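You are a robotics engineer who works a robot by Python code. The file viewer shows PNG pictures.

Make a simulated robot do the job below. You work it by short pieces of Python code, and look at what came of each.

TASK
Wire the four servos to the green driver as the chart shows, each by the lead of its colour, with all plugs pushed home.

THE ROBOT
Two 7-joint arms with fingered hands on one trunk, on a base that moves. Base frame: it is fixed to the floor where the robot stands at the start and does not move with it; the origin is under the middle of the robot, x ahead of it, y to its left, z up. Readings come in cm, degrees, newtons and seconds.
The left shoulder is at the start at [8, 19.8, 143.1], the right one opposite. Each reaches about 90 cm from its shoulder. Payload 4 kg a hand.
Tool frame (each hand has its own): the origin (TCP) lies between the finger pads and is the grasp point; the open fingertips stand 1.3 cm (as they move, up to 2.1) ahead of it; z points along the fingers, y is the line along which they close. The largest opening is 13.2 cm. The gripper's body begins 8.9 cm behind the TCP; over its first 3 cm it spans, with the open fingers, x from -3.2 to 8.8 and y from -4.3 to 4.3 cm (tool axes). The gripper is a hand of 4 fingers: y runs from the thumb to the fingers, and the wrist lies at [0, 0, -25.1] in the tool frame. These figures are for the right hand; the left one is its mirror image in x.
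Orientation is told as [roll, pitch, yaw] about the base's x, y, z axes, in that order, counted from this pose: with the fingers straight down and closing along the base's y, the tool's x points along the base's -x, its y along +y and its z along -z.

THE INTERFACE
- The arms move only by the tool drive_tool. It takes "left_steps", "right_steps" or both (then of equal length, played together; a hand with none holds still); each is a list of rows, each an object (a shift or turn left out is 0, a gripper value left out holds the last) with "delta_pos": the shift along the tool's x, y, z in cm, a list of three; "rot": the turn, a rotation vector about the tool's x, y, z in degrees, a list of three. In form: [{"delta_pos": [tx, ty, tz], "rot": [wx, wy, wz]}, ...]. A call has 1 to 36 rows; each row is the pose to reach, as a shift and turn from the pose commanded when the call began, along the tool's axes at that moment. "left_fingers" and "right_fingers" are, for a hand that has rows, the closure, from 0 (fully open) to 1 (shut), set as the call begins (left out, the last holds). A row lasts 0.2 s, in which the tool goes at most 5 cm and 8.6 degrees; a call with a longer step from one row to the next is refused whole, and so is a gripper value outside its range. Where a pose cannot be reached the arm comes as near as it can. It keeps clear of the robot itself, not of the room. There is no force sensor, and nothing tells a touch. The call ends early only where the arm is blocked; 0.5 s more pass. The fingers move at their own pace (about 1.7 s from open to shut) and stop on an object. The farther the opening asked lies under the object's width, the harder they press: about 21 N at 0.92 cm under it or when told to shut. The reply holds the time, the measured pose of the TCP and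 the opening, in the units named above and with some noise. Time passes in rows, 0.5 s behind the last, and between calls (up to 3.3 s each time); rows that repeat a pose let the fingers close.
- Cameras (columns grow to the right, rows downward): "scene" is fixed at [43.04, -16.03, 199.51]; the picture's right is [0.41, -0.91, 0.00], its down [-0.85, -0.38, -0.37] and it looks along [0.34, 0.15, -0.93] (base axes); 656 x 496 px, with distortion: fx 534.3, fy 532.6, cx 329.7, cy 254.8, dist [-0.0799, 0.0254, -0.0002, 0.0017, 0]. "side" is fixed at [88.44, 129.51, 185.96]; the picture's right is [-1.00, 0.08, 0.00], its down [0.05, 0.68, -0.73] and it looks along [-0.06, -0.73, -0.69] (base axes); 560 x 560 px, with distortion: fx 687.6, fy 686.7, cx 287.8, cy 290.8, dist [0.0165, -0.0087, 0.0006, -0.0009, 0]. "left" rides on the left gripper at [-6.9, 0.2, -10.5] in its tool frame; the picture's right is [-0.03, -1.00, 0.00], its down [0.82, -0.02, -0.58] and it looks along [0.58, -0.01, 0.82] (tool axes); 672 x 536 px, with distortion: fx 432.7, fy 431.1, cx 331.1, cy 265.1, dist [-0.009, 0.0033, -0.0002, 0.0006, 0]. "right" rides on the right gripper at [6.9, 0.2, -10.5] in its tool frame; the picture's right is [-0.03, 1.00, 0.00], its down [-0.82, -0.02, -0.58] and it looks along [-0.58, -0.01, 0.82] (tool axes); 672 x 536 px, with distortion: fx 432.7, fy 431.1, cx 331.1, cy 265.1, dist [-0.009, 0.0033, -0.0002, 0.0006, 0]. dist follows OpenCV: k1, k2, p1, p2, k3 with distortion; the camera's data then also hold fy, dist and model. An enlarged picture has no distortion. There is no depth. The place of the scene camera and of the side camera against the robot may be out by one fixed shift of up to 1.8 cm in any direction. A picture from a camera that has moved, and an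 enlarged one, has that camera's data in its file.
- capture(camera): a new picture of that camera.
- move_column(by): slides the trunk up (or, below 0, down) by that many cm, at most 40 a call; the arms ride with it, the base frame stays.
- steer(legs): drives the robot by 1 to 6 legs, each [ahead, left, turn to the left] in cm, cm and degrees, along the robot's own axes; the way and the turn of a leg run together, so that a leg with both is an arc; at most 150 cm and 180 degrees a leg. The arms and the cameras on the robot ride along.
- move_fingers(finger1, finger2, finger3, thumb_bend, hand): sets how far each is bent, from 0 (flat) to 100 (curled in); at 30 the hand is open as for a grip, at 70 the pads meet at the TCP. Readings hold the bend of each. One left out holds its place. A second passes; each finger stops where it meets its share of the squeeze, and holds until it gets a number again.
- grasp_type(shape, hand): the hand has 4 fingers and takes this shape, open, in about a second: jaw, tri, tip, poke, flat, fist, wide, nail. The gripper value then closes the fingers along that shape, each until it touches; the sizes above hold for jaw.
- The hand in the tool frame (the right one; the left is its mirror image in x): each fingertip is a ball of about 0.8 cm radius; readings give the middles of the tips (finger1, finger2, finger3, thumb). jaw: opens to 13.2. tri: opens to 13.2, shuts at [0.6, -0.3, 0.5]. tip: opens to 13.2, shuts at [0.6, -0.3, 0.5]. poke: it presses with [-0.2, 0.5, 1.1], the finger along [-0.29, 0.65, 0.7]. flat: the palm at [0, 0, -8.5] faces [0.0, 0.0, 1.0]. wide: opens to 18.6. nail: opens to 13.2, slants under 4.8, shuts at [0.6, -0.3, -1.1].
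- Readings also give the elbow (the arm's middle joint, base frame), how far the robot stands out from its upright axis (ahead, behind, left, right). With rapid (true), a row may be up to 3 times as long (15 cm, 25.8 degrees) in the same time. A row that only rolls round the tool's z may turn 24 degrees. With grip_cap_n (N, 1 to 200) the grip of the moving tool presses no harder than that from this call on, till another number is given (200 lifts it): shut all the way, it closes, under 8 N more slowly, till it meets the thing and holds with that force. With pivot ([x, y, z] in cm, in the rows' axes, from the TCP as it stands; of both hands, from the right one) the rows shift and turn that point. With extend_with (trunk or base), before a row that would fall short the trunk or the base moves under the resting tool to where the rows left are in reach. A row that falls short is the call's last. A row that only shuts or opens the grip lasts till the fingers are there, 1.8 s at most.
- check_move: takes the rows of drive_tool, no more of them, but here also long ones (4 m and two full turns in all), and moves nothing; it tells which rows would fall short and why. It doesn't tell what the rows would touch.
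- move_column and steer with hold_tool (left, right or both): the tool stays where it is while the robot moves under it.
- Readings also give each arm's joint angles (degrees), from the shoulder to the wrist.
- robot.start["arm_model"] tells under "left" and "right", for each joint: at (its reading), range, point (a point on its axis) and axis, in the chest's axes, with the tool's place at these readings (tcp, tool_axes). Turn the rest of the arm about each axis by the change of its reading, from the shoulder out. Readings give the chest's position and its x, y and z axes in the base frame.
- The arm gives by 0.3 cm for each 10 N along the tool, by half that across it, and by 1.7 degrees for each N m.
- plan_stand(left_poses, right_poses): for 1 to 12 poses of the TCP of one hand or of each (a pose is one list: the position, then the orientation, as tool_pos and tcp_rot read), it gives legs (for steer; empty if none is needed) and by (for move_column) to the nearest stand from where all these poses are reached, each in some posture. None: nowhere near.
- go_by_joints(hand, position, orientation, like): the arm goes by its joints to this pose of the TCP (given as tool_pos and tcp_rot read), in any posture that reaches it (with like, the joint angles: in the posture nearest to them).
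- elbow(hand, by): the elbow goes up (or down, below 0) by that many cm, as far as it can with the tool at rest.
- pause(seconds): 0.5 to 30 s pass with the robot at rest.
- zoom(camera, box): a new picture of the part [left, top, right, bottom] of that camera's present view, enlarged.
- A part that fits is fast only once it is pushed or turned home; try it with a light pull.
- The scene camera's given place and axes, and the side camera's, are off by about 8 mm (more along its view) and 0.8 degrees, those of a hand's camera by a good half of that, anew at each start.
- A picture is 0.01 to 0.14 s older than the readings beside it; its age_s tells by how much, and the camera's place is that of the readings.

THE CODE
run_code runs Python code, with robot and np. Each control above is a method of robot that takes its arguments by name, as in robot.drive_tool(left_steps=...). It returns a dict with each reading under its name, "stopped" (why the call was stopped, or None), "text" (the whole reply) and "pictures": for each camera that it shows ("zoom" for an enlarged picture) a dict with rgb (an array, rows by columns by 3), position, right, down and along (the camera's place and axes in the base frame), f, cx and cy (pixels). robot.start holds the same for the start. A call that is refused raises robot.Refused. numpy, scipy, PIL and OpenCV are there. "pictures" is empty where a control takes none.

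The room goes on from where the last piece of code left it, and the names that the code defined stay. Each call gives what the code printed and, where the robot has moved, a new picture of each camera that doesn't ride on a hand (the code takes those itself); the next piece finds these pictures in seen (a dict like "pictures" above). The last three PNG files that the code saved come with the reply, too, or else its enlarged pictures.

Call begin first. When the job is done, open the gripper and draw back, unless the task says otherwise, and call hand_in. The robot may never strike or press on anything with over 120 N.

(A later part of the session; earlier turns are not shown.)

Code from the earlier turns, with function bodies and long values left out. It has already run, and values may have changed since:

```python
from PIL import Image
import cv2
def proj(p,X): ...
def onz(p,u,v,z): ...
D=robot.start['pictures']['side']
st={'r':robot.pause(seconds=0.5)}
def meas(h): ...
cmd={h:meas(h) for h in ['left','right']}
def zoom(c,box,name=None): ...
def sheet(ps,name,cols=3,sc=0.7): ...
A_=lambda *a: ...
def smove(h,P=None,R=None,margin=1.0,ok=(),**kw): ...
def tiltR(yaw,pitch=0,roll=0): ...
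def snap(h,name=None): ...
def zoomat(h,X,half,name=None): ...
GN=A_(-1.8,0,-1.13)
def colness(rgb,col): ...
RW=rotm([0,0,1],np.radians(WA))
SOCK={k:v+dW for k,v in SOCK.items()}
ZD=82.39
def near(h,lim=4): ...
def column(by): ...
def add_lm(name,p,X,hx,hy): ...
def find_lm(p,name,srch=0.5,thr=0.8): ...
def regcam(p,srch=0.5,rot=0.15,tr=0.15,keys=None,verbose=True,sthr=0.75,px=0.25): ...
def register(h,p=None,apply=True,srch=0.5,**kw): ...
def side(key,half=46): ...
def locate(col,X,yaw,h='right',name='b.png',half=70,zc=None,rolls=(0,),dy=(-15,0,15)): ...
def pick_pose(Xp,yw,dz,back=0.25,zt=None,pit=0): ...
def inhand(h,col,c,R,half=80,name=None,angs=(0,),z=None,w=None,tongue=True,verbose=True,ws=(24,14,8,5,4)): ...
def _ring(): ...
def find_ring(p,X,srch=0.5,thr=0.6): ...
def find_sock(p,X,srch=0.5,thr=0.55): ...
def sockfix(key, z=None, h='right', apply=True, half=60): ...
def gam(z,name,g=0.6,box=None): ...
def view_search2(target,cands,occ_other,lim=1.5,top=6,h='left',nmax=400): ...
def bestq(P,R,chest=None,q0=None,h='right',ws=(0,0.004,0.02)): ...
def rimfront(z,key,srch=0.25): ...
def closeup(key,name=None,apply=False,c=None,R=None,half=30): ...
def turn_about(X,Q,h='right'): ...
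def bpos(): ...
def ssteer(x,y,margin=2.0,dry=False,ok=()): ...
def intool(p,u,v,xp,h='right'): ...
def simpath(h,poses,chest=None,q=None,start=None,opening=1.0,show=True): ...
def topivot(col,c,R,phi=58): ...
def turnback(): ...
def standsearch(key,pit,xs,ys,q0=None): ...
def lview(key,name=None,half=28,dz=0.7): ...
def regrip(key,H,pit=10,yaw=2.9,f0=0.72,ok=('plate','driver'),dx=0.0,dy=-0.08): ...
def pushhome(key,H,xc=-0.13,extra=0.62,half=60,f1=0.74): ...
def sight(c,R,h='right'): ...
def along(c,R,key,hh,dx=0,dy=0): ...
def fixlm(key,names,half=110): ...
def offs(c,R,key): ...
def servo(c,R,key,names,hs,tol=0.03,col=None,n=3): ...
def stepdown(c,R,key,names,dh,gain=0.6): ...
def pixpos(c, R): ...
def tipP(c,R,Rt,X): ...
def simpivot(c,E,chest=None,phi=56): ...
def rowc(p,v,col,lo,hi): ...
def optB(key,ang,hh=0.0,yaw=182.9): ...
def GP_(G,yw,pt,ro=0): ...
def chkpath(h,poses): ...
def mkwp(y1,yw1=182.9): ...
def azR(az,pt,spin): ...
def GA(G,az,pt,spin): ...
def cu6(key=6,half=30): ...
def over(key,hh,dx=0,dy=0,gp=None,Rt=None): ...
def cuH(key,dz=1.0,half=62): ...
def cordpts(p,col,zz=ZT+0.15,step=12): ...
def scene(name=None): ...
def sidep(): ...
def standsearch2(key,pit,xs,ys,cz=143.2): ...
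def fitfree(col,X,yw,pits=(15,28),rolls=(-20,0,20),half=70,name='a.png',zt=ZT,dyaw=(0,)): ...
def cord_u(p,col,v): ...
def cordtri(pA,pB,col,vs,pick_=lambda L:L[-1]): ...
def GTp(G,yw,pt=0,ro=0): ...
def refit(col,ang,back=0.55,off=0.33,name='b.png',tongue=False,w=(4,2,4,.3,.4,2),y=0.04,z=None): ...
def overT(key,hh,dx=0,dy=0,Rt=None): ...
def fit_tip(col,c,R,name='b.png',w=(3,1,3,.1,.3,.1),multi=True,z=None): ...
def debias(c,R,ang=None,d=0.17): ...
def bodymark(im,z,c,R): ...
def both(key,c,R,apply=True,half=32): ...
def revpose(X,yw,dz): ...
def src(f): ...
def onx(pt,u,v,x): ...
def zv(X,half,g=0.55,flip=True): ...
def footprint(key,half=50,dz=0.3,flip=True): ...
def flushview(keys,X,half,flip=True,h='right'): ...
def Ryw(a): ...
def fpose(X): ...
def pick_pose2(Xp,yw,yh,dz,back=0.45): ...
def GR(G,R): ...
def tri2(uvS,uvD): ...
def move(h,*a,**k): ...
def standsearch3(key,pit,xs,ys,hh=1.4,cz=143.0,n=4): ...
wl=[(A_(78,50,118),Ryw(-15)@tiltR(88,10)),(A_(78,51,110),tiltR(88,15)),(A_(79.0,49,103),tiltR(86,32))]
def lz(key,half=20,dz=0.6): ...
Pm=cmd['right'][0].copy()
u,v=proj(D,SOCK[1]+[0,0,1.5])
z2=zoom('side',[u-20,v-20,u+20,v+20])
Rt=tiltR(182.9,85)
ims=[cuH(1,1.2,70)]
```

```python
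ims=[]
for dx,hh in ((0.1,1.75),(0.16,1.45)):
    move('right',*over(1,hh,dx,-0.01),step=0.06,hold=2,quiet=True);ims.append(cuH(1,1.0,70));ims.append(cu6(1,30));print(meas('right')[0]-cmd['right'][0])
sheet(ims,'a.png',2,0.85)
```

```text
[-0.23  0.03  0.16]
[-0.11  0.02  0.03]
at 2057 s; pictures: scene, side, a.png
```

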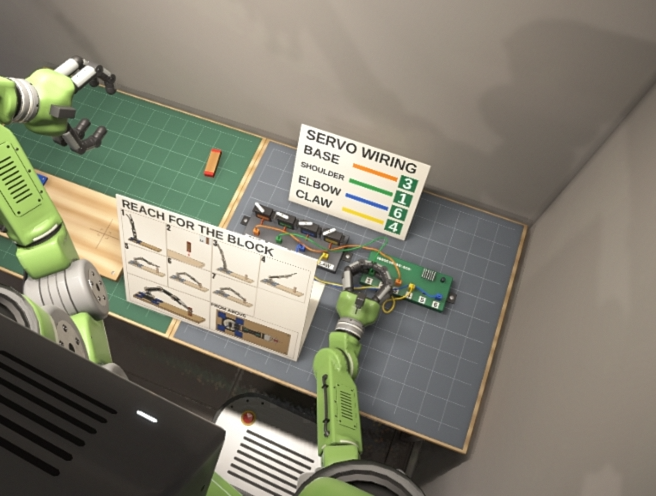

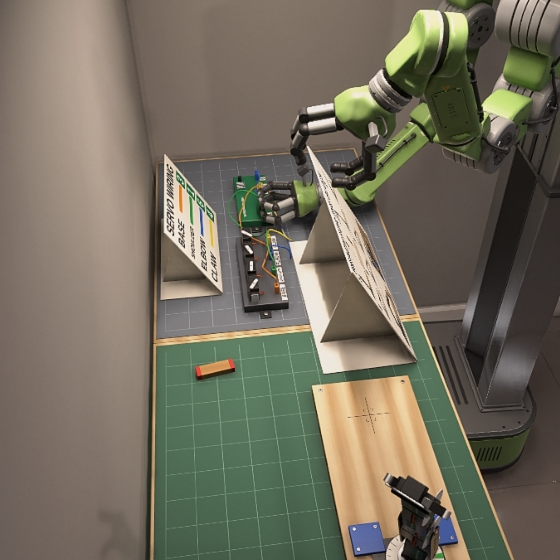

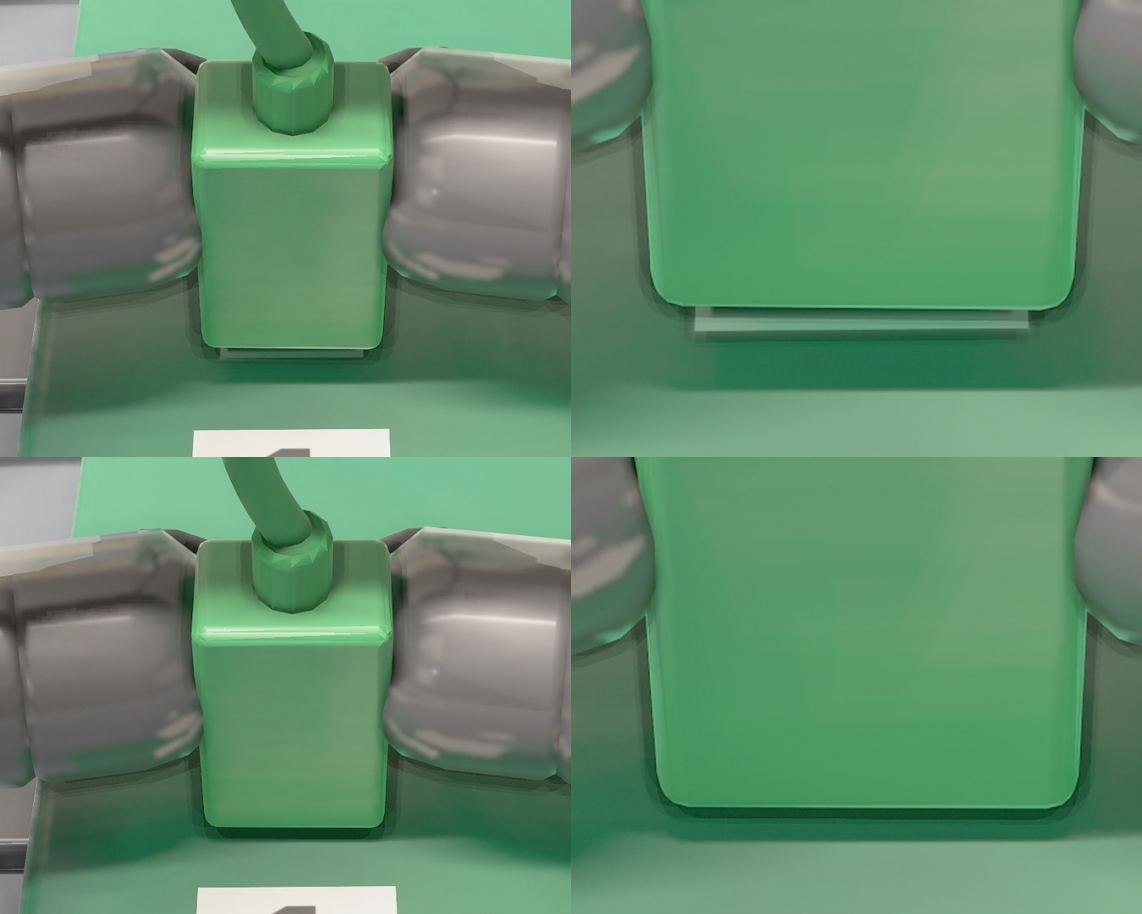

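```python
ims=[]
for dx,hh in ((0.14,1.15),(0.1,0.85)):
    move('right',*over(1,hh,dx,-0.01),step=0.08,hold=2,quiet=True);ims.append(cuH(1,0.8,70));ims.append(cu6(1,40));print(meas('right')[0]-cmd['right'][0],near('right',2))
sheet(ims,'a.png',2,0.85)
```

```text
[-0.17 -0.05  0.06] {'driver': (0.6, 'finger'), 'table': (1.3, 'box')}
[-0.04  0.05  0.49] {'driver': (0.5, 'finger'), 'table': (1.1, 'box')}
at 2059 s; pictures: scene, side, a.png
```

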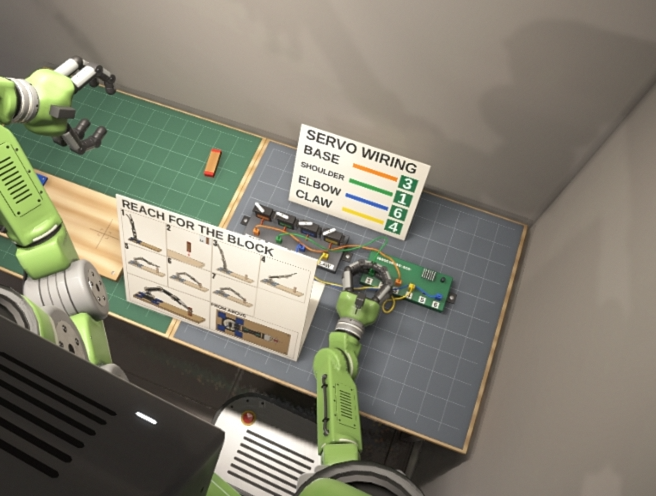

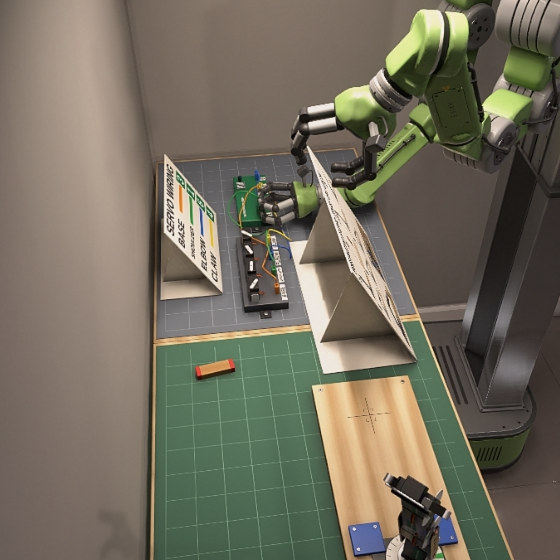

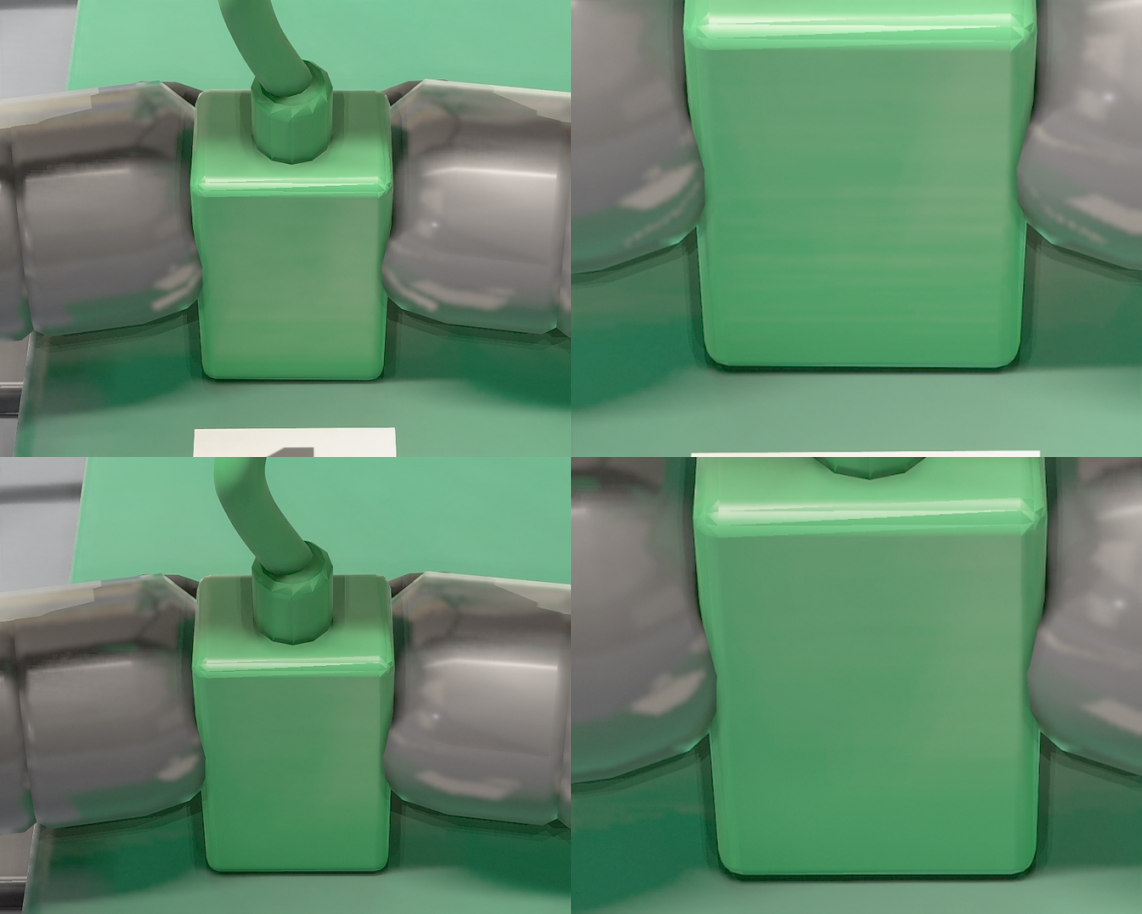

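```python
move('right',*over(1,1.22,0.14,-0.01),step=0.1,hold=1,quiet=True)
move('right',f=0.85,cap=200,hold=9,quiet=True);print(st['r']['right_fingertips'])
p1=snap('right');im1=cuH(1,0.8,70)
tips=np.array(st['r']['right_fingertips'])
assert min(abs(tips[:,1]))>1.6
smove('right',cmd['right'][0]+RW@A_(-1.0,0,1.0),step=0.5,ok=('driver','table'),quiet=True)
smove('right',cmd['right'][0]+RW@A_(-3,0,1.2),tiltR(182.9,84),step=0.8,ok=('driver','table'),quiet=True)
smove('right',cmd['right'][0]+RW@A_(-2.5,0,2),step=1.2,ok=('driver','table'),hold=2)
sheet([p1,im1],'a.png',2,0.85);Image.fromarray(snap('right')['rgb']).save('b.png')
```

```text
[[1.8, 1.71, -1.13], [-1.78, 1.89, -1.14], [-1.81, -1.81, -1.14], [1.84, -1.79, -1.11]]
right [78.84 -9.6  89.4 ] [3.0, 83.8, -174.1] err [-0.14 -0.04 -0.1 ] 0.38 open 2.09 q [-33.0, -22.1, 7.0, 80.5, 52.2, 39.8, 25.2]
at 2067 s; pictures: scene, side, a.png, b.png
```

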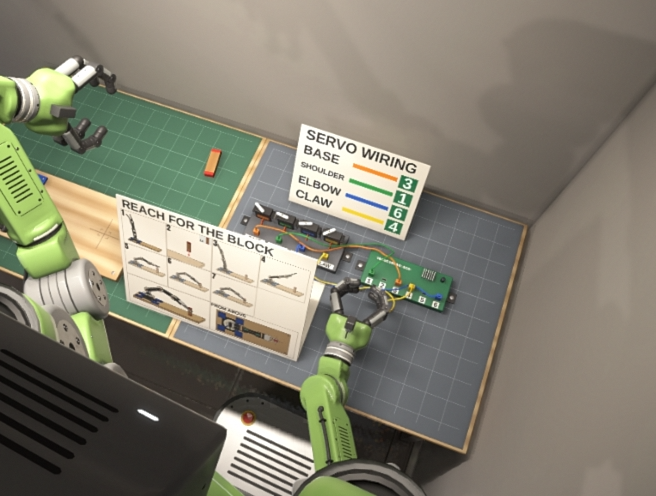

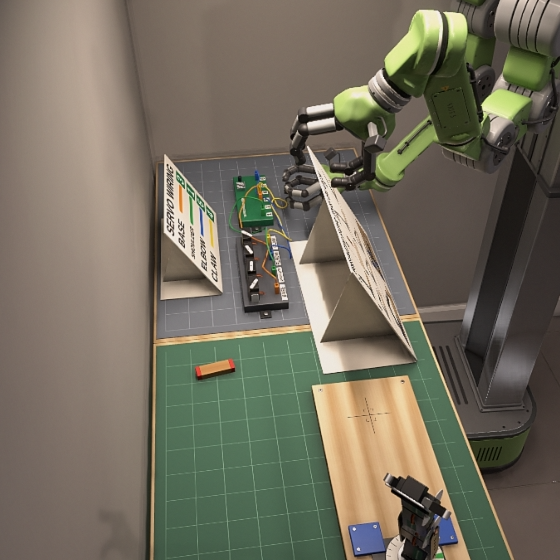

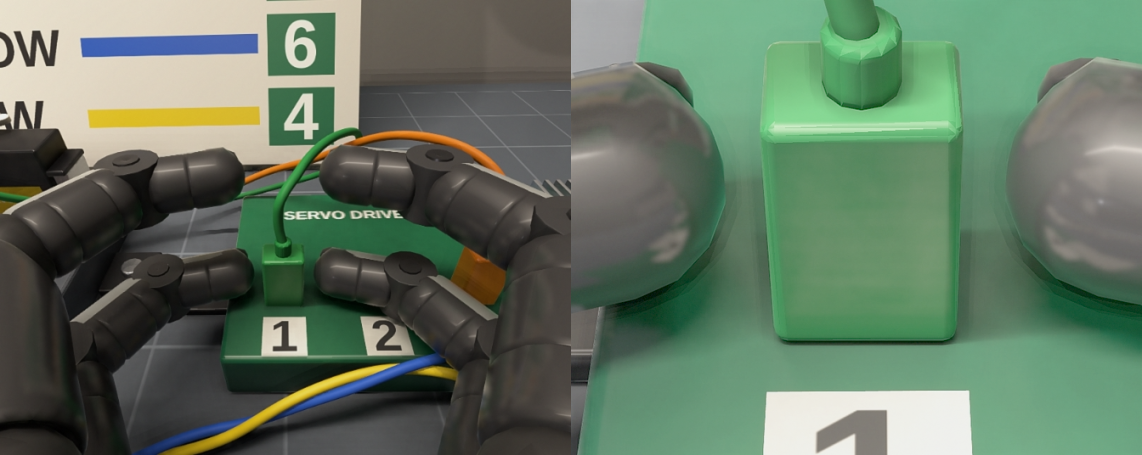

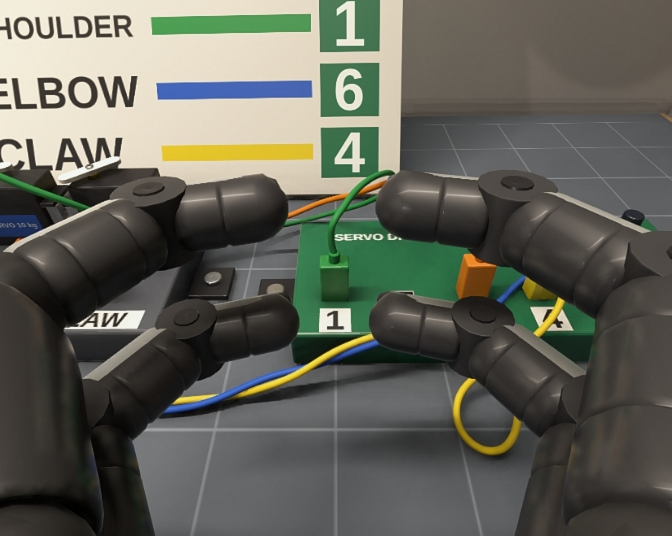

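```python
Rv=tiltR(182.9,80);ims=[]
for key in (1,3,4,6):
    smove('right',*over(key,6.0,-7.0,0,Rt=Rv),f=0.72,step=1.2,astep=3,hold=3,margin=2.0,quiet=True)
    register('right',srch=0.9,tr=0.5,rot=0.4)
    ims.append(flushview([key],SOCK[key]+[0,0,0.75],44,flip=False))
sheet(ims,'a.png',2,0.9);Image.fromarray(snap('right')['rgb']).save('b.png')
```

```text
reg [2, 'L1', 'txt'] shift [ 0.05  0.02 -0.08  0.03 -0.13  0.05] res 0.2
reg [2, 5] shift [ 0.05 -0.03 -0.05 -0.07 -0.    0.08] res 0.0
reg [2, 5, 'L4', 'txt2'] shift [-0.04  0.05  0.04 -0.19 -0.07 -0.04] res 0.4
reg [5, 'L6'] shift [ 0.1  -0.03 -0.21 -0.13  0.05  0.16] res 0.3
at 2073 s; pictures: scene, side, a.png, b.png
```

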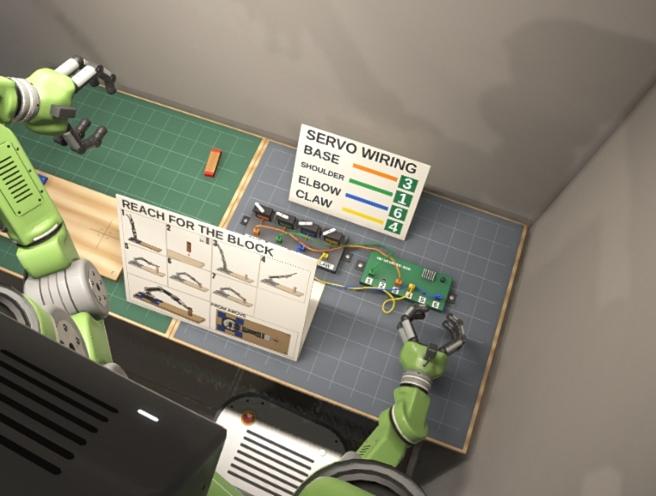

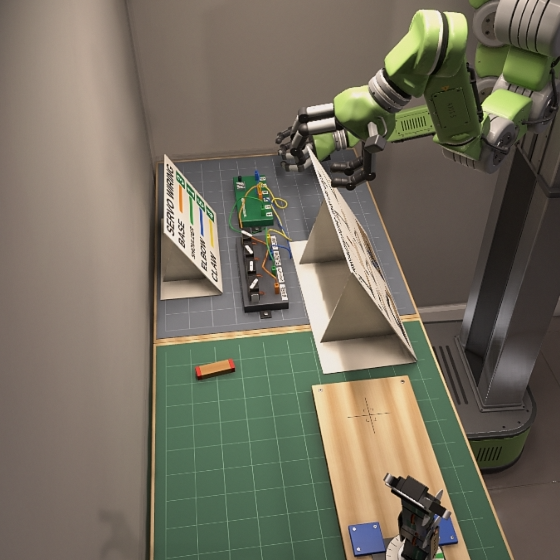

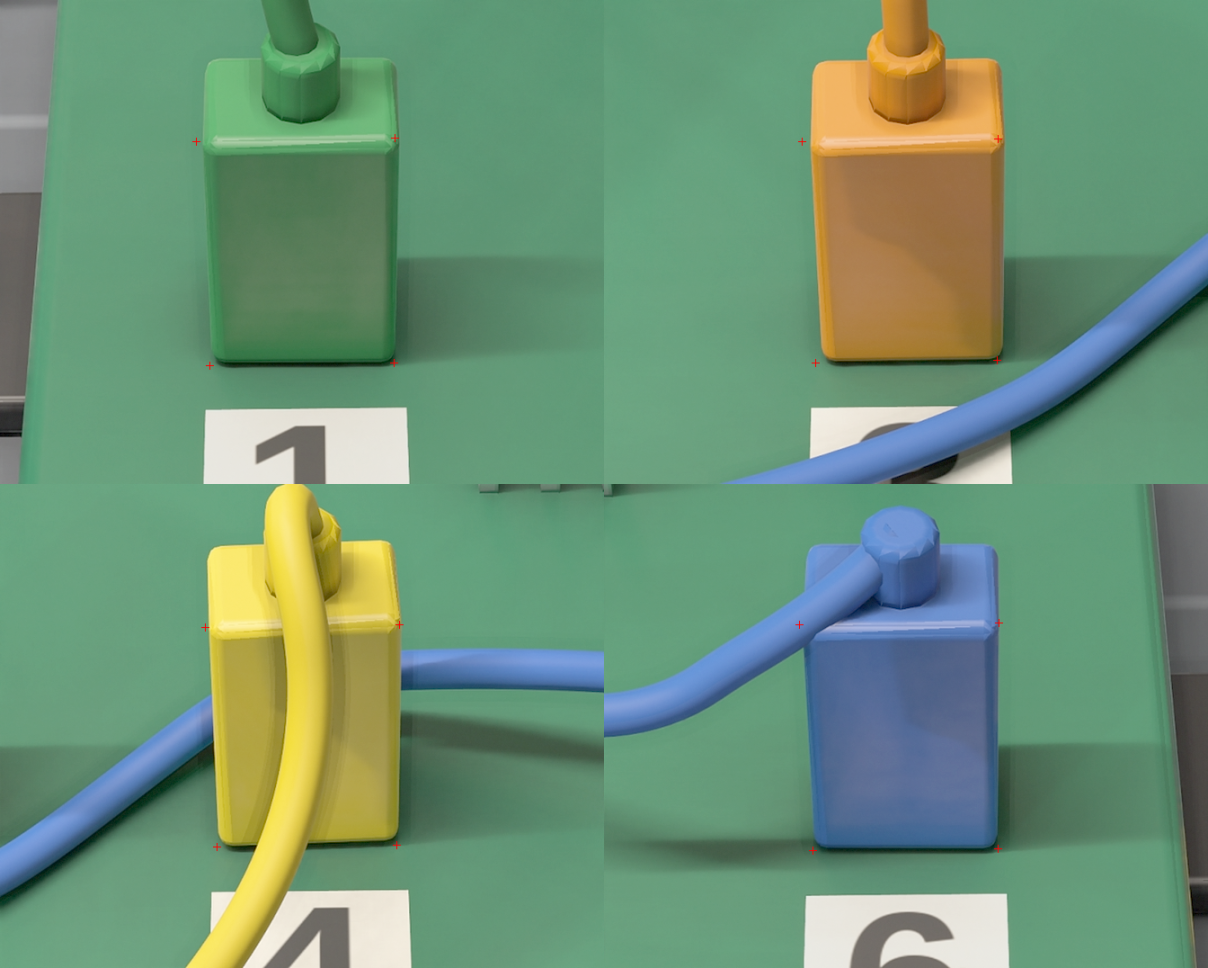

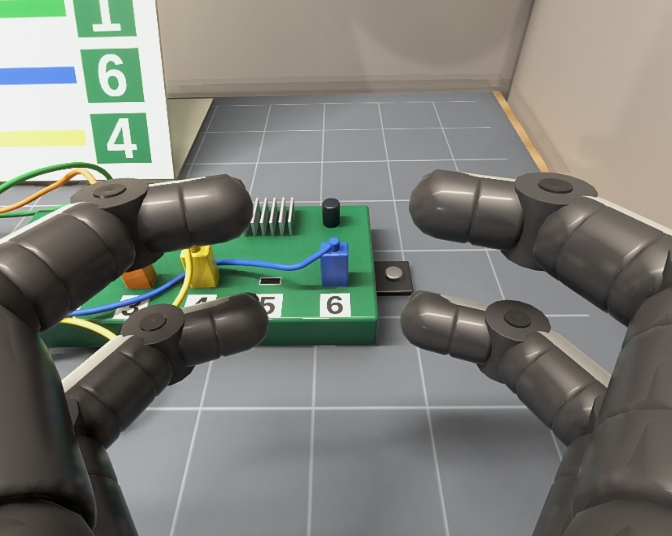

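```python
wp=[GP_((77,-22,95),182,72),GP_((78,-20,98),165,55),GP_((79,-19,100),135,25),GP_((79,-19,100),90,5),GP_((79,-19,100),40,0),GP_((79,-19,100),2.9,0)]
for P,R in wp: smove('right',P,R,step=2,astep=5,quiet=True,margin=2.5)
column(st['r']['trunk travel left (down, up)'][1])
ssteer(32,4.5)
wl=[(A_(78,50,118),Ryw(-15)@tiltR(88,10)),(A_(78,51,110),tiltR(88,15)),(A_(75.5,50.5,103),tiltR(86,32))]
simpath('left',wl,opening=5)
for P,R in wl: smove('left',P,R,step=2,astep=4,margin=2.5,quiet=True)
move('left',hold=3,quiet=True)
sheet([lz(k,22,1.0) for k in('BASE','SHOULDER','ELBOW','CLAW')],'a.png',2,0.85)
Image.fromarray(lz('ELBOW',85,2.0)).save('b.png')
```

```text
OFF [ 0.26 -2.56 -4.21] 5.217340494148387 time: 2073.8
left_tool_pos: [77.15, 39.62, 127.16]
left_tcp_rot: [-37.8, 4.1, 85.9]
left_opening: 5.22
left_shape: nail
left_bend: [57.0, 57.0, 57.0, 40.0]
left_fingertips: [[-1.85, 3.35, -0.77], [1.8, 3.38, -0.8], [1.76, -3.37, -0.76], [-1.77, -3.39, -0.67]]
left_joint angles: [44.6, -10.9, 86.7, 70.4, 143.5, 159.9, -94.2]
left_elbow: [47.46, 28.15, 123.65]
right_tool_pos: [78.89, -24.5, 92.15]
r
OFF [-0.87 -3.88 -6.55] 27.429454322948835 time: 2074.3
left_tool_pos: [77.15, 39.62, 127.16]
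left_tcp_rot: [-37.8, 4.1, 85.9]
left_opening: 5.22
left_shape: nail
left_bend: [57.0, 57.0, 57.0, 40.0]
left_fingertips: [[-1.85, 3.35, -0.77], [1.8, 3.38, -0.8], [1.76, -3.37, -0.76], [-1.77, -3.39, -0.67]]
left_joint angles: [44.6, -10.9, 86.7, 70.4, 143.5, 159.9, -94.2]
left_elbow: [47.51, 28.08, 123.69]
right_tool_pos: [79.02, -24.39, 92.28]

Traceback (most recent call last):
  File "code403", line 2, in <module>
    for P,R in wp: smove('right',P,R,step=2,astep=5,quiet=True,margin=2.5)
                   ~~~~~^^^^^^^^^^^^^^^^^^^^^^^^^^^^^^^^^^^^^^^^^^^^^^^^^^
  File "code19", line 57, in smove
    if bad or em>0.5: raise RuntimeError(f'unsafe {bad} ikerr {em:.2f} q {q.round(0)}')
                      ^^^^^^^^^^^^^^^^^^^^^^^^^^^^^^^^^^^^^^^^^^^^^^^^^^^^^^^^^^^^^^^^^
RuntimeError: unsafe {} ikerr 1.97 q [ -10.  -41.   94.   47.   13. -100.  171.]
at 2074 s; pictures: scene, side
```

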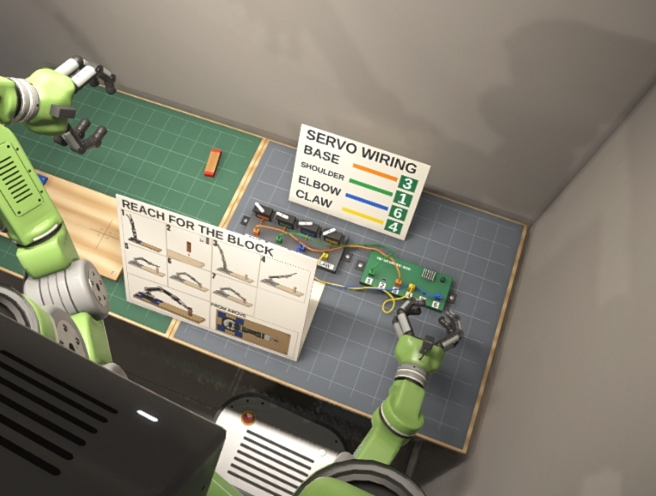

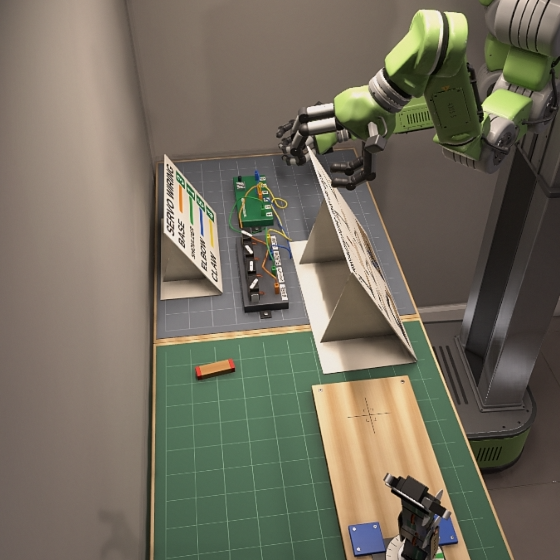

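```python
print(st['r']['text'][st['r']['text'].find('right_tool_pos'):])
cmd['right']=meas('right');P0,R0_=cmd['right']
print(near('right',10))
for dP in ((0,0,6),(0,0,12),(0,8,6),(-2,10,4)):
    print(dP);r_=chkpath('right',[(P0+np.array(dP),R0_)])
```

```text
right_tool_pos: [79.02, -24.39, 92.28]
right_tcp_rot: [-0.3, 76.7, -178.4]
right_opening: 3.61
right_shape: nail
right_bend: [63.0, 63.0, 63.0, 47.0]
right_fingertips: [[1.72, 2.59, -1.13], [-1.69, 2.7, -1.12], [-1.85, -2.66, -1.15], [1.79, -2.73, -1.1]]
right_joint angles: [13.4, -36.2, 19.6, 90.3, -85.0, 17.4, 162.4]
right_elbow: [26.96, -18.88, 109.94]
right hand out of reach, approached as far as the arm can: row 1 (row 1: the arm would meet the robot's body; short by 1.0 cm and 4.0 degrees)
right joints allow a turn about the tool's z of: [10.0, 0.0]
trunk travel left (down, up): [-81.8, 2.2]
robot x, y, heading: [29.59, -1.59, 0.3]
stands out: [52.0, 27.5, 51.9, 30.5]
chest position: [29.92, -1.57, 140.7]
chest axes: [[1.0, 0.0024, -0.0007], [-0.0024, 1.0, -0.0007], [0.0007, 0.0007, 1.0]]
{'driver': (9.0, 'finger'), 'table': (9.7, 'finger')}
(0, 0, 6)
right hand would fall short: row 1 (row 1: the arm would meet the robot's body; short by 6.0 cm and 0.0 degrees; the last pose is in reach with the trunk moved by -35.0 cm; with extend_with the robot looks for a place from which the rows are in reach)
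right fingertips at the last pose, as now bent (base frame): [[78.4, -27.0, 100.3], [77.5, -27.1, 96.8], [77.4, -21.7, 96.8], [78.2, -21.7, 100.3]]
(0, 0, 12)
right hand would fall short: row 1 (row 1: the arm would meet the robot's body; short by 12.0 cm and 0.0 degrees; the last pose is in reach with the trunk moved by -20.0 cm; with extend_with the robot looks for a place from which the rows are in reach)
right fingertips at the last pose, as now bent (base frame): [[78.4, -27.1, 106.3], [77.6, -27.2, 102.8], [77.4, -21.8, 102.8], [78.2, -21.8, 106.3]]
(0, 8, 6)
right hand would fall short: row 1 (row 1: the arm would meet the robot's body; short by 10.0 cm and 0.0 degrees; another posture of the arm reaches the last pose; with extend_with the robot looks for a place from which the rows are in reach)
right fingertips at the last pose, as now bent (base frame): [[78.4, -19.0, 100.3], [77.5, -19.1, 96.8], [77.4, -13.7, 96.9], [78.2, -13.7, 100.4]]
(-2, 10, 4)
right hand would fall short: row 1 (row 1: the arm would meet the robot's body; short by 11.0 cm and 0.0 degrees; another posture of the arm reaches the last pose; with extend_with the robot looks for a place from which the rows are in reach)
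right fingertips at the last pose, as now bent (base frame): [[76.4, -17.0, 98.4], [75.5, -17.1, 94.9], [75.3, -11.7, 94.9], [76.2, -11.7, 98.4]]
at 2074 s; pictures: scene, side
```

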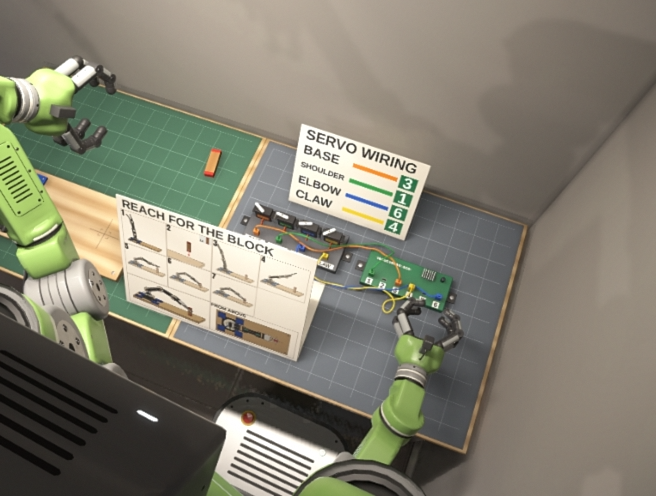

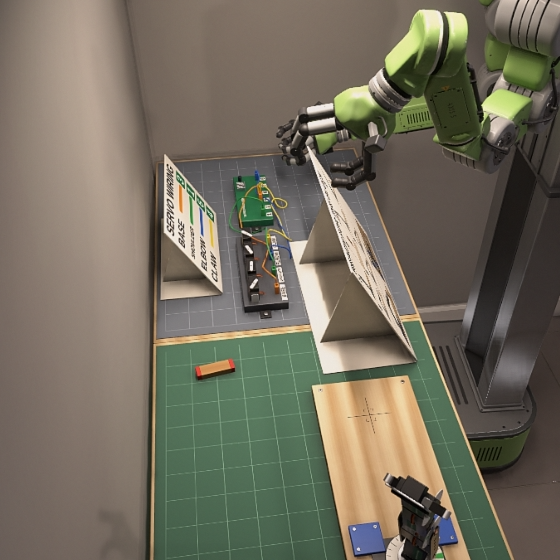

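```python
w1=[(P0+A_(4,0,1.5),R0_),(P0+A_(8,2,7),R0_),(P0+A_(10,6,14),R0_)]
r_=chkpath('right',w1);simpath('right',w1,opening=3.6)
```

```text
right hand would fall short: row 2, 3 (row 2: the arm would meet the robot's body; short by 6.5 cm and 0.0 degrees; another posture of the arm reaches the last pose; with extend_with the robot looks for a place from which the rows are in reach)
right fingertips at the last pose, as now bent (base frame): [[88.4, -21.1, 108.3], [87.6, -21.2, 104.8], [87.4, -15.8, 104.8], [88.2, -15.8, 108.3]]
plan right ikerr 0.00 [ 11. -38.  35.  79. -91.  14. 171.] {}
plan right ikerr 0.00 [  4. -52.  73.  55. -86.   7. 171.] {}
plan right ikerr 0.06 [ -4. -61.  94.  48. -31.  -6. 125.] {}
at 2074 s; pictures: scene, side
```

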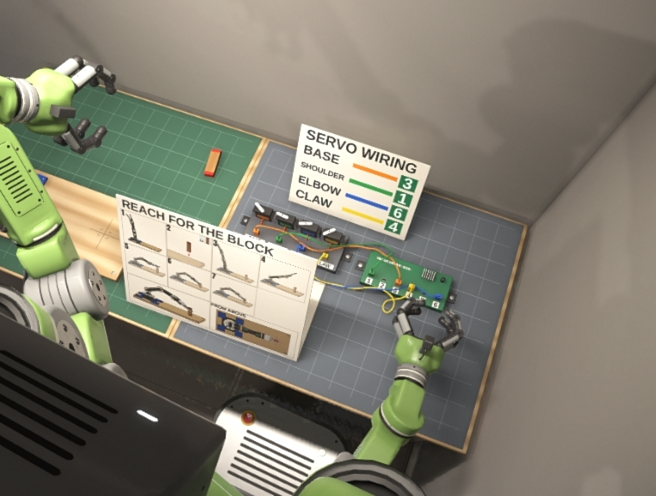

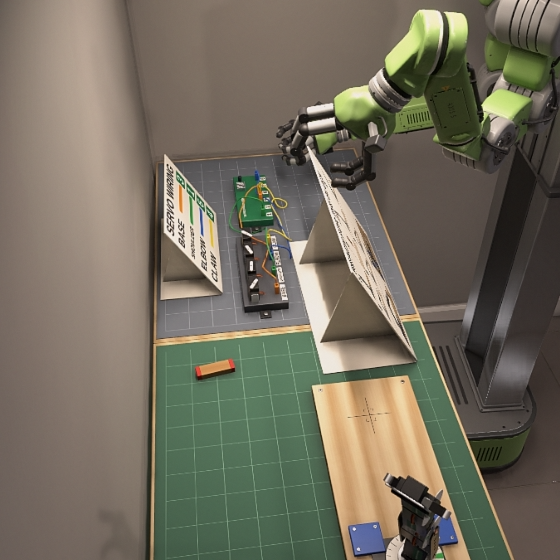

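```python
Rv=tiltR(182.9,82)
w1=[over(k,6.5,-6.0,0,Rt=Rv) for k in (6,5,4,3,2,1)]
r_=chkpath('right',w1);simpath('right',w1,opening=3.6)
if 'every row' in r_['text']:
    for P,R in w1:
        r=smove('right',P,R,step=1.0,astep=2,margin=2.0)
        if np.linalg.norm(meas('right')[0]-P)>1: break
```

```text
every row is in reach
right fingertips at the last pose, as now bent (base frame): [[78.6, -12.1, 92.5], [78.1, -12.2, 89.0], [77.8, -6.9, 89.0], [78.3, -6.8, 92.6]]
plan right ikerr 0.00 [ 17. -25.   8.  86. -65.  27. 137.] {}
plan right ikerr 0.00 [  7. -24.   4.  90. -43.  19. 121.] {}
plan right ikerr 0.00 [ -3. -24.   1.  91.  -3.  15.  85.] {}
plan right ikerr 0.00 [-14. -26.   6.  88.  34.  20.  49.] {}
plan right ikerr 0.00 [-23. -27.  11.  84.  52.  28.  30.] {}
plan right ikerr 0.00 [-32. -26.  13.  81.  60.  36.  19.] {}
right [ 80.19 -25.49  90.52] [-2.3, 81.9, -179.3] err [-0.04  0.01  0.  ] 0.35 open 3.61 q [17.5, -24.9, 6.6, 87.0, -66.0, 27.4, 137.2]
right [ 79.94 -22.25  90.55] [-1.8, 81.7, -179.1] err [-0.13  0.06  0.03] 0.45 open 3.61 q [7.6, -24.4, 2.9, 90.1, -43.5, 19.1, 121.5]
right [ 79.8  -19.15  90.56] [-2.0, 81.7, -179.2] err [-0.11 -0.04  0.04] 0.43 open 3.61 q [-3.0, -23.1, -0.8, 92.7, -2.6, 15.1, 85.4]
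right [ 79.59 -15.87  90.61] [-1.8, 81.8, -179.0] err [-0.16  0.05  0.09] 0.34 open 3.61 q [-13.8, -24.7, 3.2, 90.3, 36.0, 19.5, 47.3]
right [ 79.5  -12.7   90.51] [-1.8, 81.8, -179.1] err [-0.09  0.02 -0.01] 0.39 open 3.61 q [-23.7, -25.2, 7.2, 86.8, 53.3, 27.8, 28.3]
right [79.29 -9.39 90.58] [-1.7, 81.8, -179.0] err [-0.14  0.13  0.06] 0.38 open 3.61 q [-32.5, -24.1, 9.4, 84.0, 61.4, 36.4, 17.8]
at 2081 s; pictures: scene, side
```

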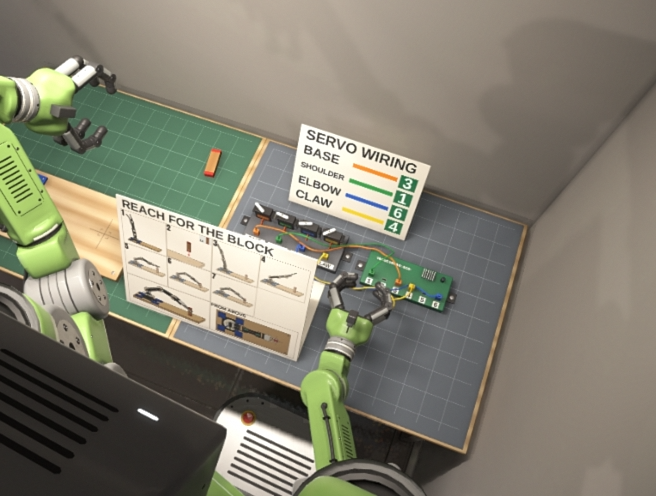

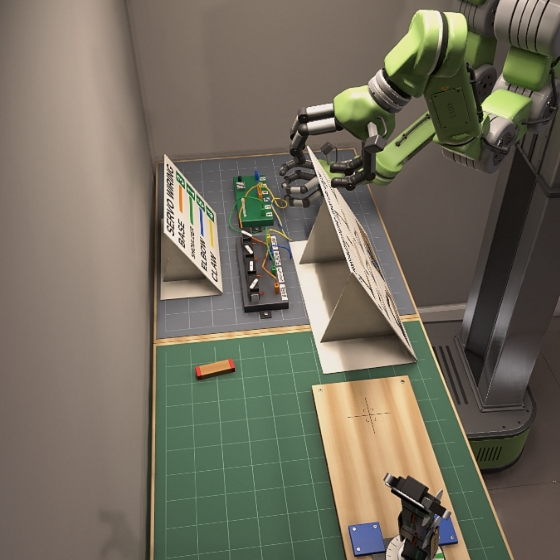

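```python
column(st['r']['trunk travel left (down, up)'][1])
wp=[GP_((80,-12,95),180,76),GP_((81,-14,97),168,60),GP_((81,-16,99),140,25),GP_((80,-18,99),90,5),GP_((80,-19,99),40,0)]
r_=chkpath('right',wp)
assert 'every row' in r_['text']
for P,R in wp:
    smove('right',P,R,step=2,astep=5,margin=2.5)
    assert np.linalg.norm(meas('right')[0]-P)<1
ssteer(32,4.5,dry=True)
```

```text
chest [29.84, -1.44, 142.87] [-84.0, 0.0] [array([ 0.07,  0.05, -0.03]), array([-0.19,  0.1 ,  0.03])]
every row is in reach
right fingertips at the last pose, as now bent (base frame): [[75.5, -19.3, 99.0], [78.2, -16.9, 99.0], [81.6, -21.0, 99.0], [78.9, -23.3, 99.0]]
right [ 81.39 -11.93  96.59] [-0.4, 75.5, 179.4] err [-0.14  0.07  0.12] 0.55 open 3.61 q [-25.9, -33.6, 25.3, 88.5, 95.3, 29.9, -14.7]
right [ 82.7  -14.25  97.99] [-0.3, 59.6, 167.7] err [-0.14  0.14 -0.  ] 0.43 open 3.61 q [-25.8, -35.9, 41.9, 87.4, 120.4, 57.7, -51.4]
right [ 82.54 -17.16  98.83] [0.0, 24.8, 140.1] err [-0.08  0.2   0.09] 0.22 open 3.61 q [-16.2, -19.9, 59.4, 67.9, 122.5, 113.2, -74.6]
right [ 80.   -19.91  98.03] [0.2, 4.7, 90.0] err [ 0.   -0.02 -0.  ] 0.36 open 3.61 q [-4.6, -10.3, 58.2, 59.7, 122.4, 138.3, -49.4]
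right [ 78.51 -20.12  97.82] [0.3, -0.1, 39.8] err [-0.11  0.04 -0.05] 0.37 open 3.61 q [-1.4, -9.5, 49.7, 71.0, 122.8, 144.6, -5.5]
{}
at 2093 s; pictures: scene, side
```

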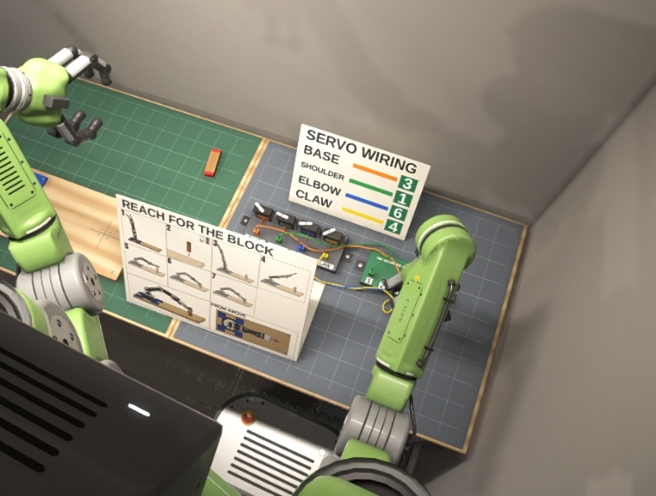

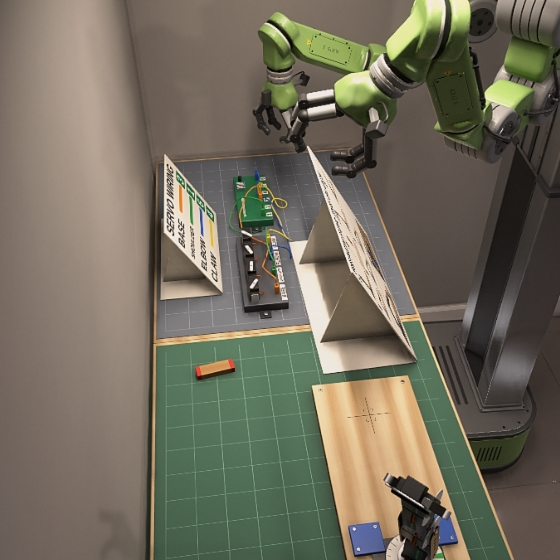

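```python
ssteer(32,4.5)
wl=[(A_(78,50,118),Ryw(-15)@tiltR(88,10)),(A_(78,51,110),tiltR(88,15)),(A_(75.5,50.5,103),tiltR(86,32))]
r_=chkpath('left',wl);assert 'every row' in r_['text']
for P,R in wl:
    smove('left',P,R,step=2,astep=4,margin=2.5,quiet=True);assert np.linalg.norm(meas('left')[0]-P)<1
move('left',hold=3,quiet=True)
sheet([lz(k,22,1.0) for k in('BASE','SHOULDER','ELBOW','CLAW')],'a.png',2,0.85)
Image.fromarray(lz('ELBOW',85,2.0)).save('b.png')
```

```text
{}
base [32.3, 4.41, -0.3] L [79.98, 45.45, 129.45] R [80.89, -14.32, 97.91] [0.2, -0.1, 39.5] chest [32.5, 4.57, 142.39]
every row is in reach
left fingertips at the last pose, as now bent (base frame): [[72.0, 52.7, 102.7], [71.8, 49.7, 104.6], [78.6, 49.2, 104.6], [78.8, 52.2, 102.6]]
at 2103 s; pictures: scene, side, a.png, b.png
```

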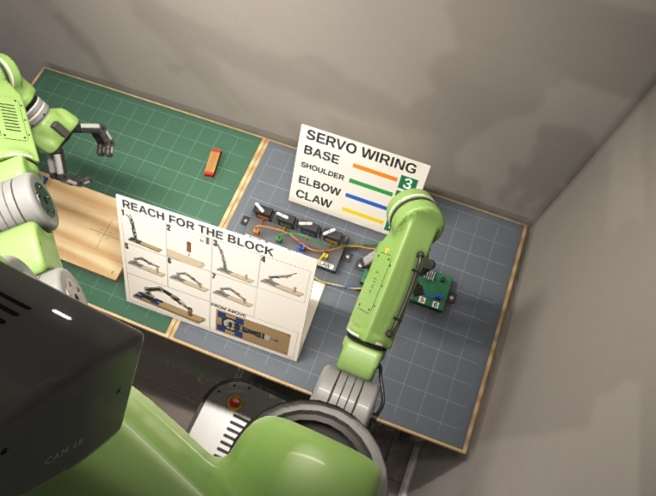

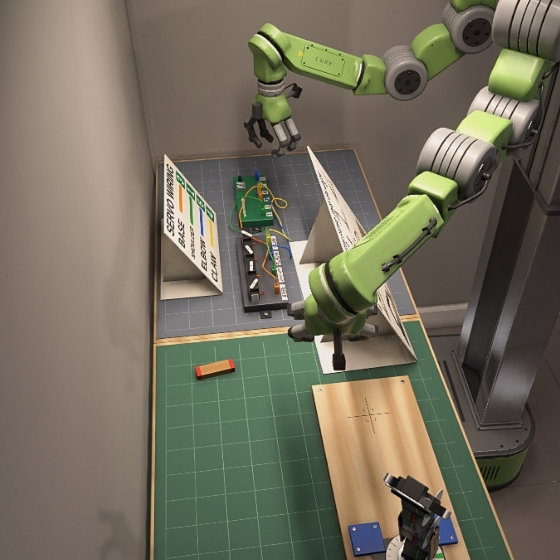

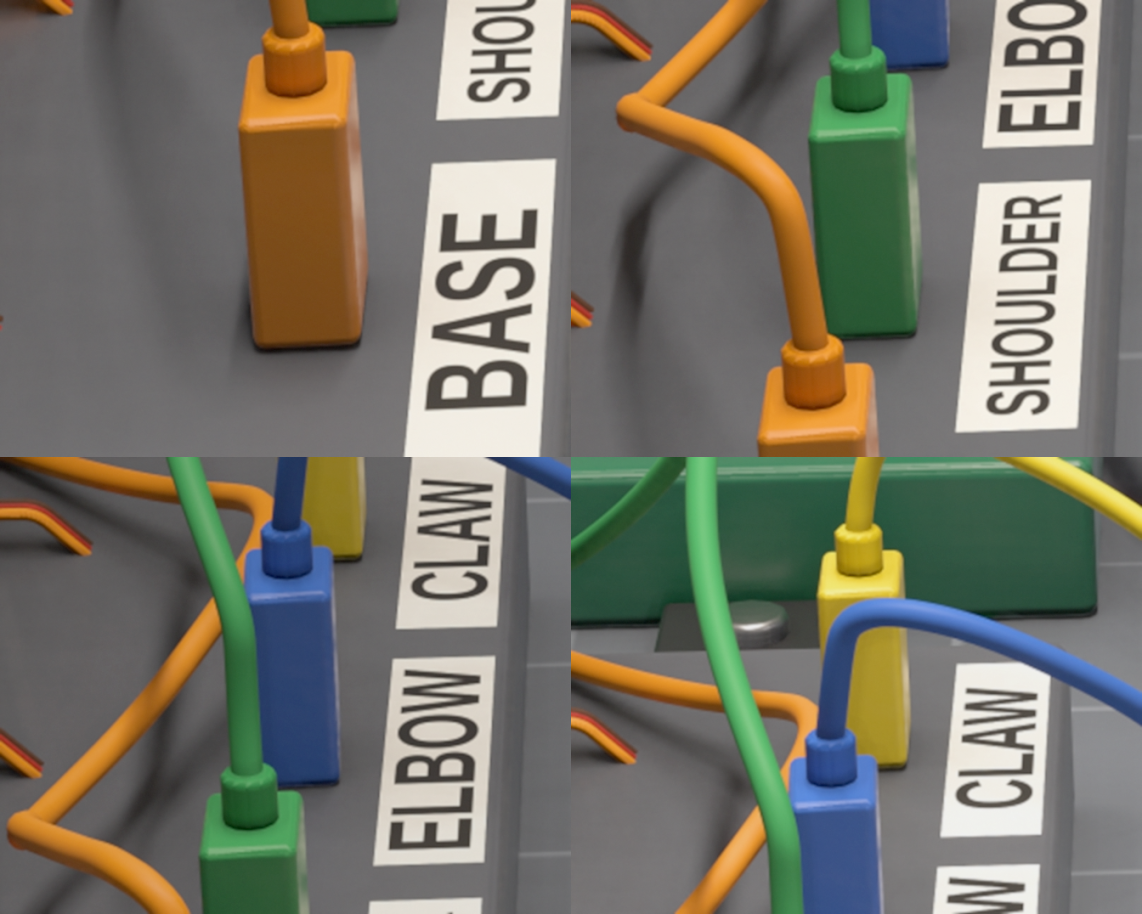

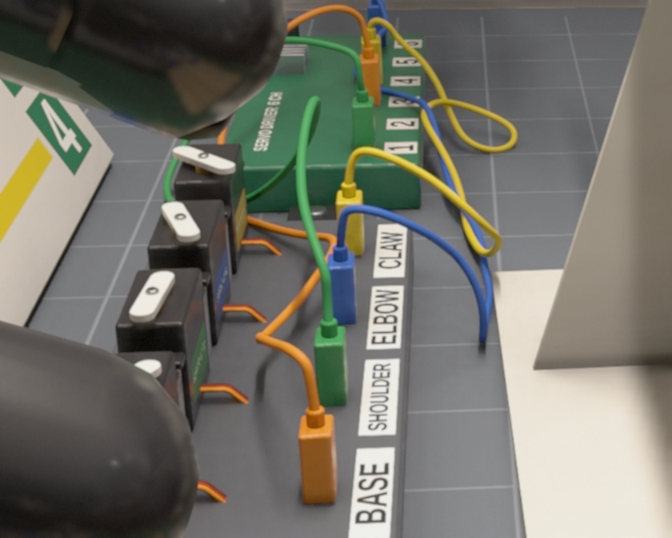

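```python
res={}
for rep in range(2):
  for key,col in (('BASE','orange'),('SHOULDER','green'),('ELBOW','blue'),('CLAW','yellow')):
    z=zoomat('left',SOCK[key]+RW@A_(-0.8,0,0),30);g=cv2.GaussianBlur(z['rgb'].astype(np.float32),(0,0),1.0)
    # label ends, along a line 1.08 cm in front of the socket
    best=None
    for dx in np.arange(-1.5,-0.7,0.02):
        ys=np.arange(-3.3,3.3,0.005);uv=np.array([proj(z,SOCK[key]+RW@A_(dx,y,0)) for y in ys[::20]]);uv=np.c_[np.interp(ys,ys[::20],uv[:,0]),np.interp(ys,ys[::20],uv[:,1])]
        val=cv2.remap(g.min(2),uv[:,0].astype(np.float32)[None],uv[:,1].astype(np.float32)[None],cv2.INTER_LINEAR)[0];m=val>(val.max()+np.percentile(val,2))/2
        i0=len(ys)//2
        if not m[i0] or val.max()<150: continue
        a=i0
        while a>0 and m[a-1]: a-=1
        b=i0
        while b<len(ys)-1 and m[b+1]: b+=1
        if 4.3<ys[b]-ys[a]<5.6: best=(best or [])+[(dx,ys[a],ys[b])]
    dx,ya,yb=np.median(np.array(best),0)
    u,v=proj(z,SOCK[key]+RW@A_(dx+0.85,(ya+yb)/2+0.6,0));cn=colness(z['rgb'],col);lum=g.sum(2)
    prof=lum[int(v)-25:int(v)+25,int(u)-6:int(u)+7].mean(1);k=np.argmin(prof[8:-8])+8;ch_=(g.max(2)-g.min(2))[int(v)-25:int(v)+25,int(u)-6:int(u)+7].mean(1)
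    hi=np.median(ch_[-12:]);lo=np.median(ch_[:8]);e=np.interp((hi+lo)/2,ch_[k-6:k+12] if ch_[k+11]>ch_[k-6] else -ch_[k-6:k+12],np.arange(k-6,k+12))
    X=RW.T@(onz(z,u,int(v)-25+e,ZD)-SOCK[key]);d=SOCK[key]-z['position'];el=np.arctan2(-d[2],np.hypot(d[0],d[1]))
    off=X[1]-(ya+yb)/2;print(key,'label %.2f'%(yb-ya),'edge at %.3f'%off,'el %.1f'%np.degrees(el),'apparent height %.3f'%((0.65-off)*np.tan(el)))
```

```text
BASE label 5.05 edge at 0.465 el 31.1 apparent height 0.111
SHOULDER label 5.06 edge at 0.555 el 28.0 apparent height 0.050
ELBOW label 5.06 edge at 0.494 el 25.4 apparent height 0.074
CLAW label 5.07 edge at 0.225 el 23.2 apparent height 0.182
BASE label 5.05 edge at 0.466 el 31.1 apparent height 0.111
SHOULDER label 5.06 edge at 0.555 el 28.0 apparent height 0.050
ELBOW label 5.06 edge at 0.496 el 25.4 apparent height 0.073
CLAW label 5.07 edge at 0.225 el 23.2 apparent height 0.182
at 2103 s; pictures: 2653_zoom.png, 2654_zoom.png, 2655_zoom.png
```

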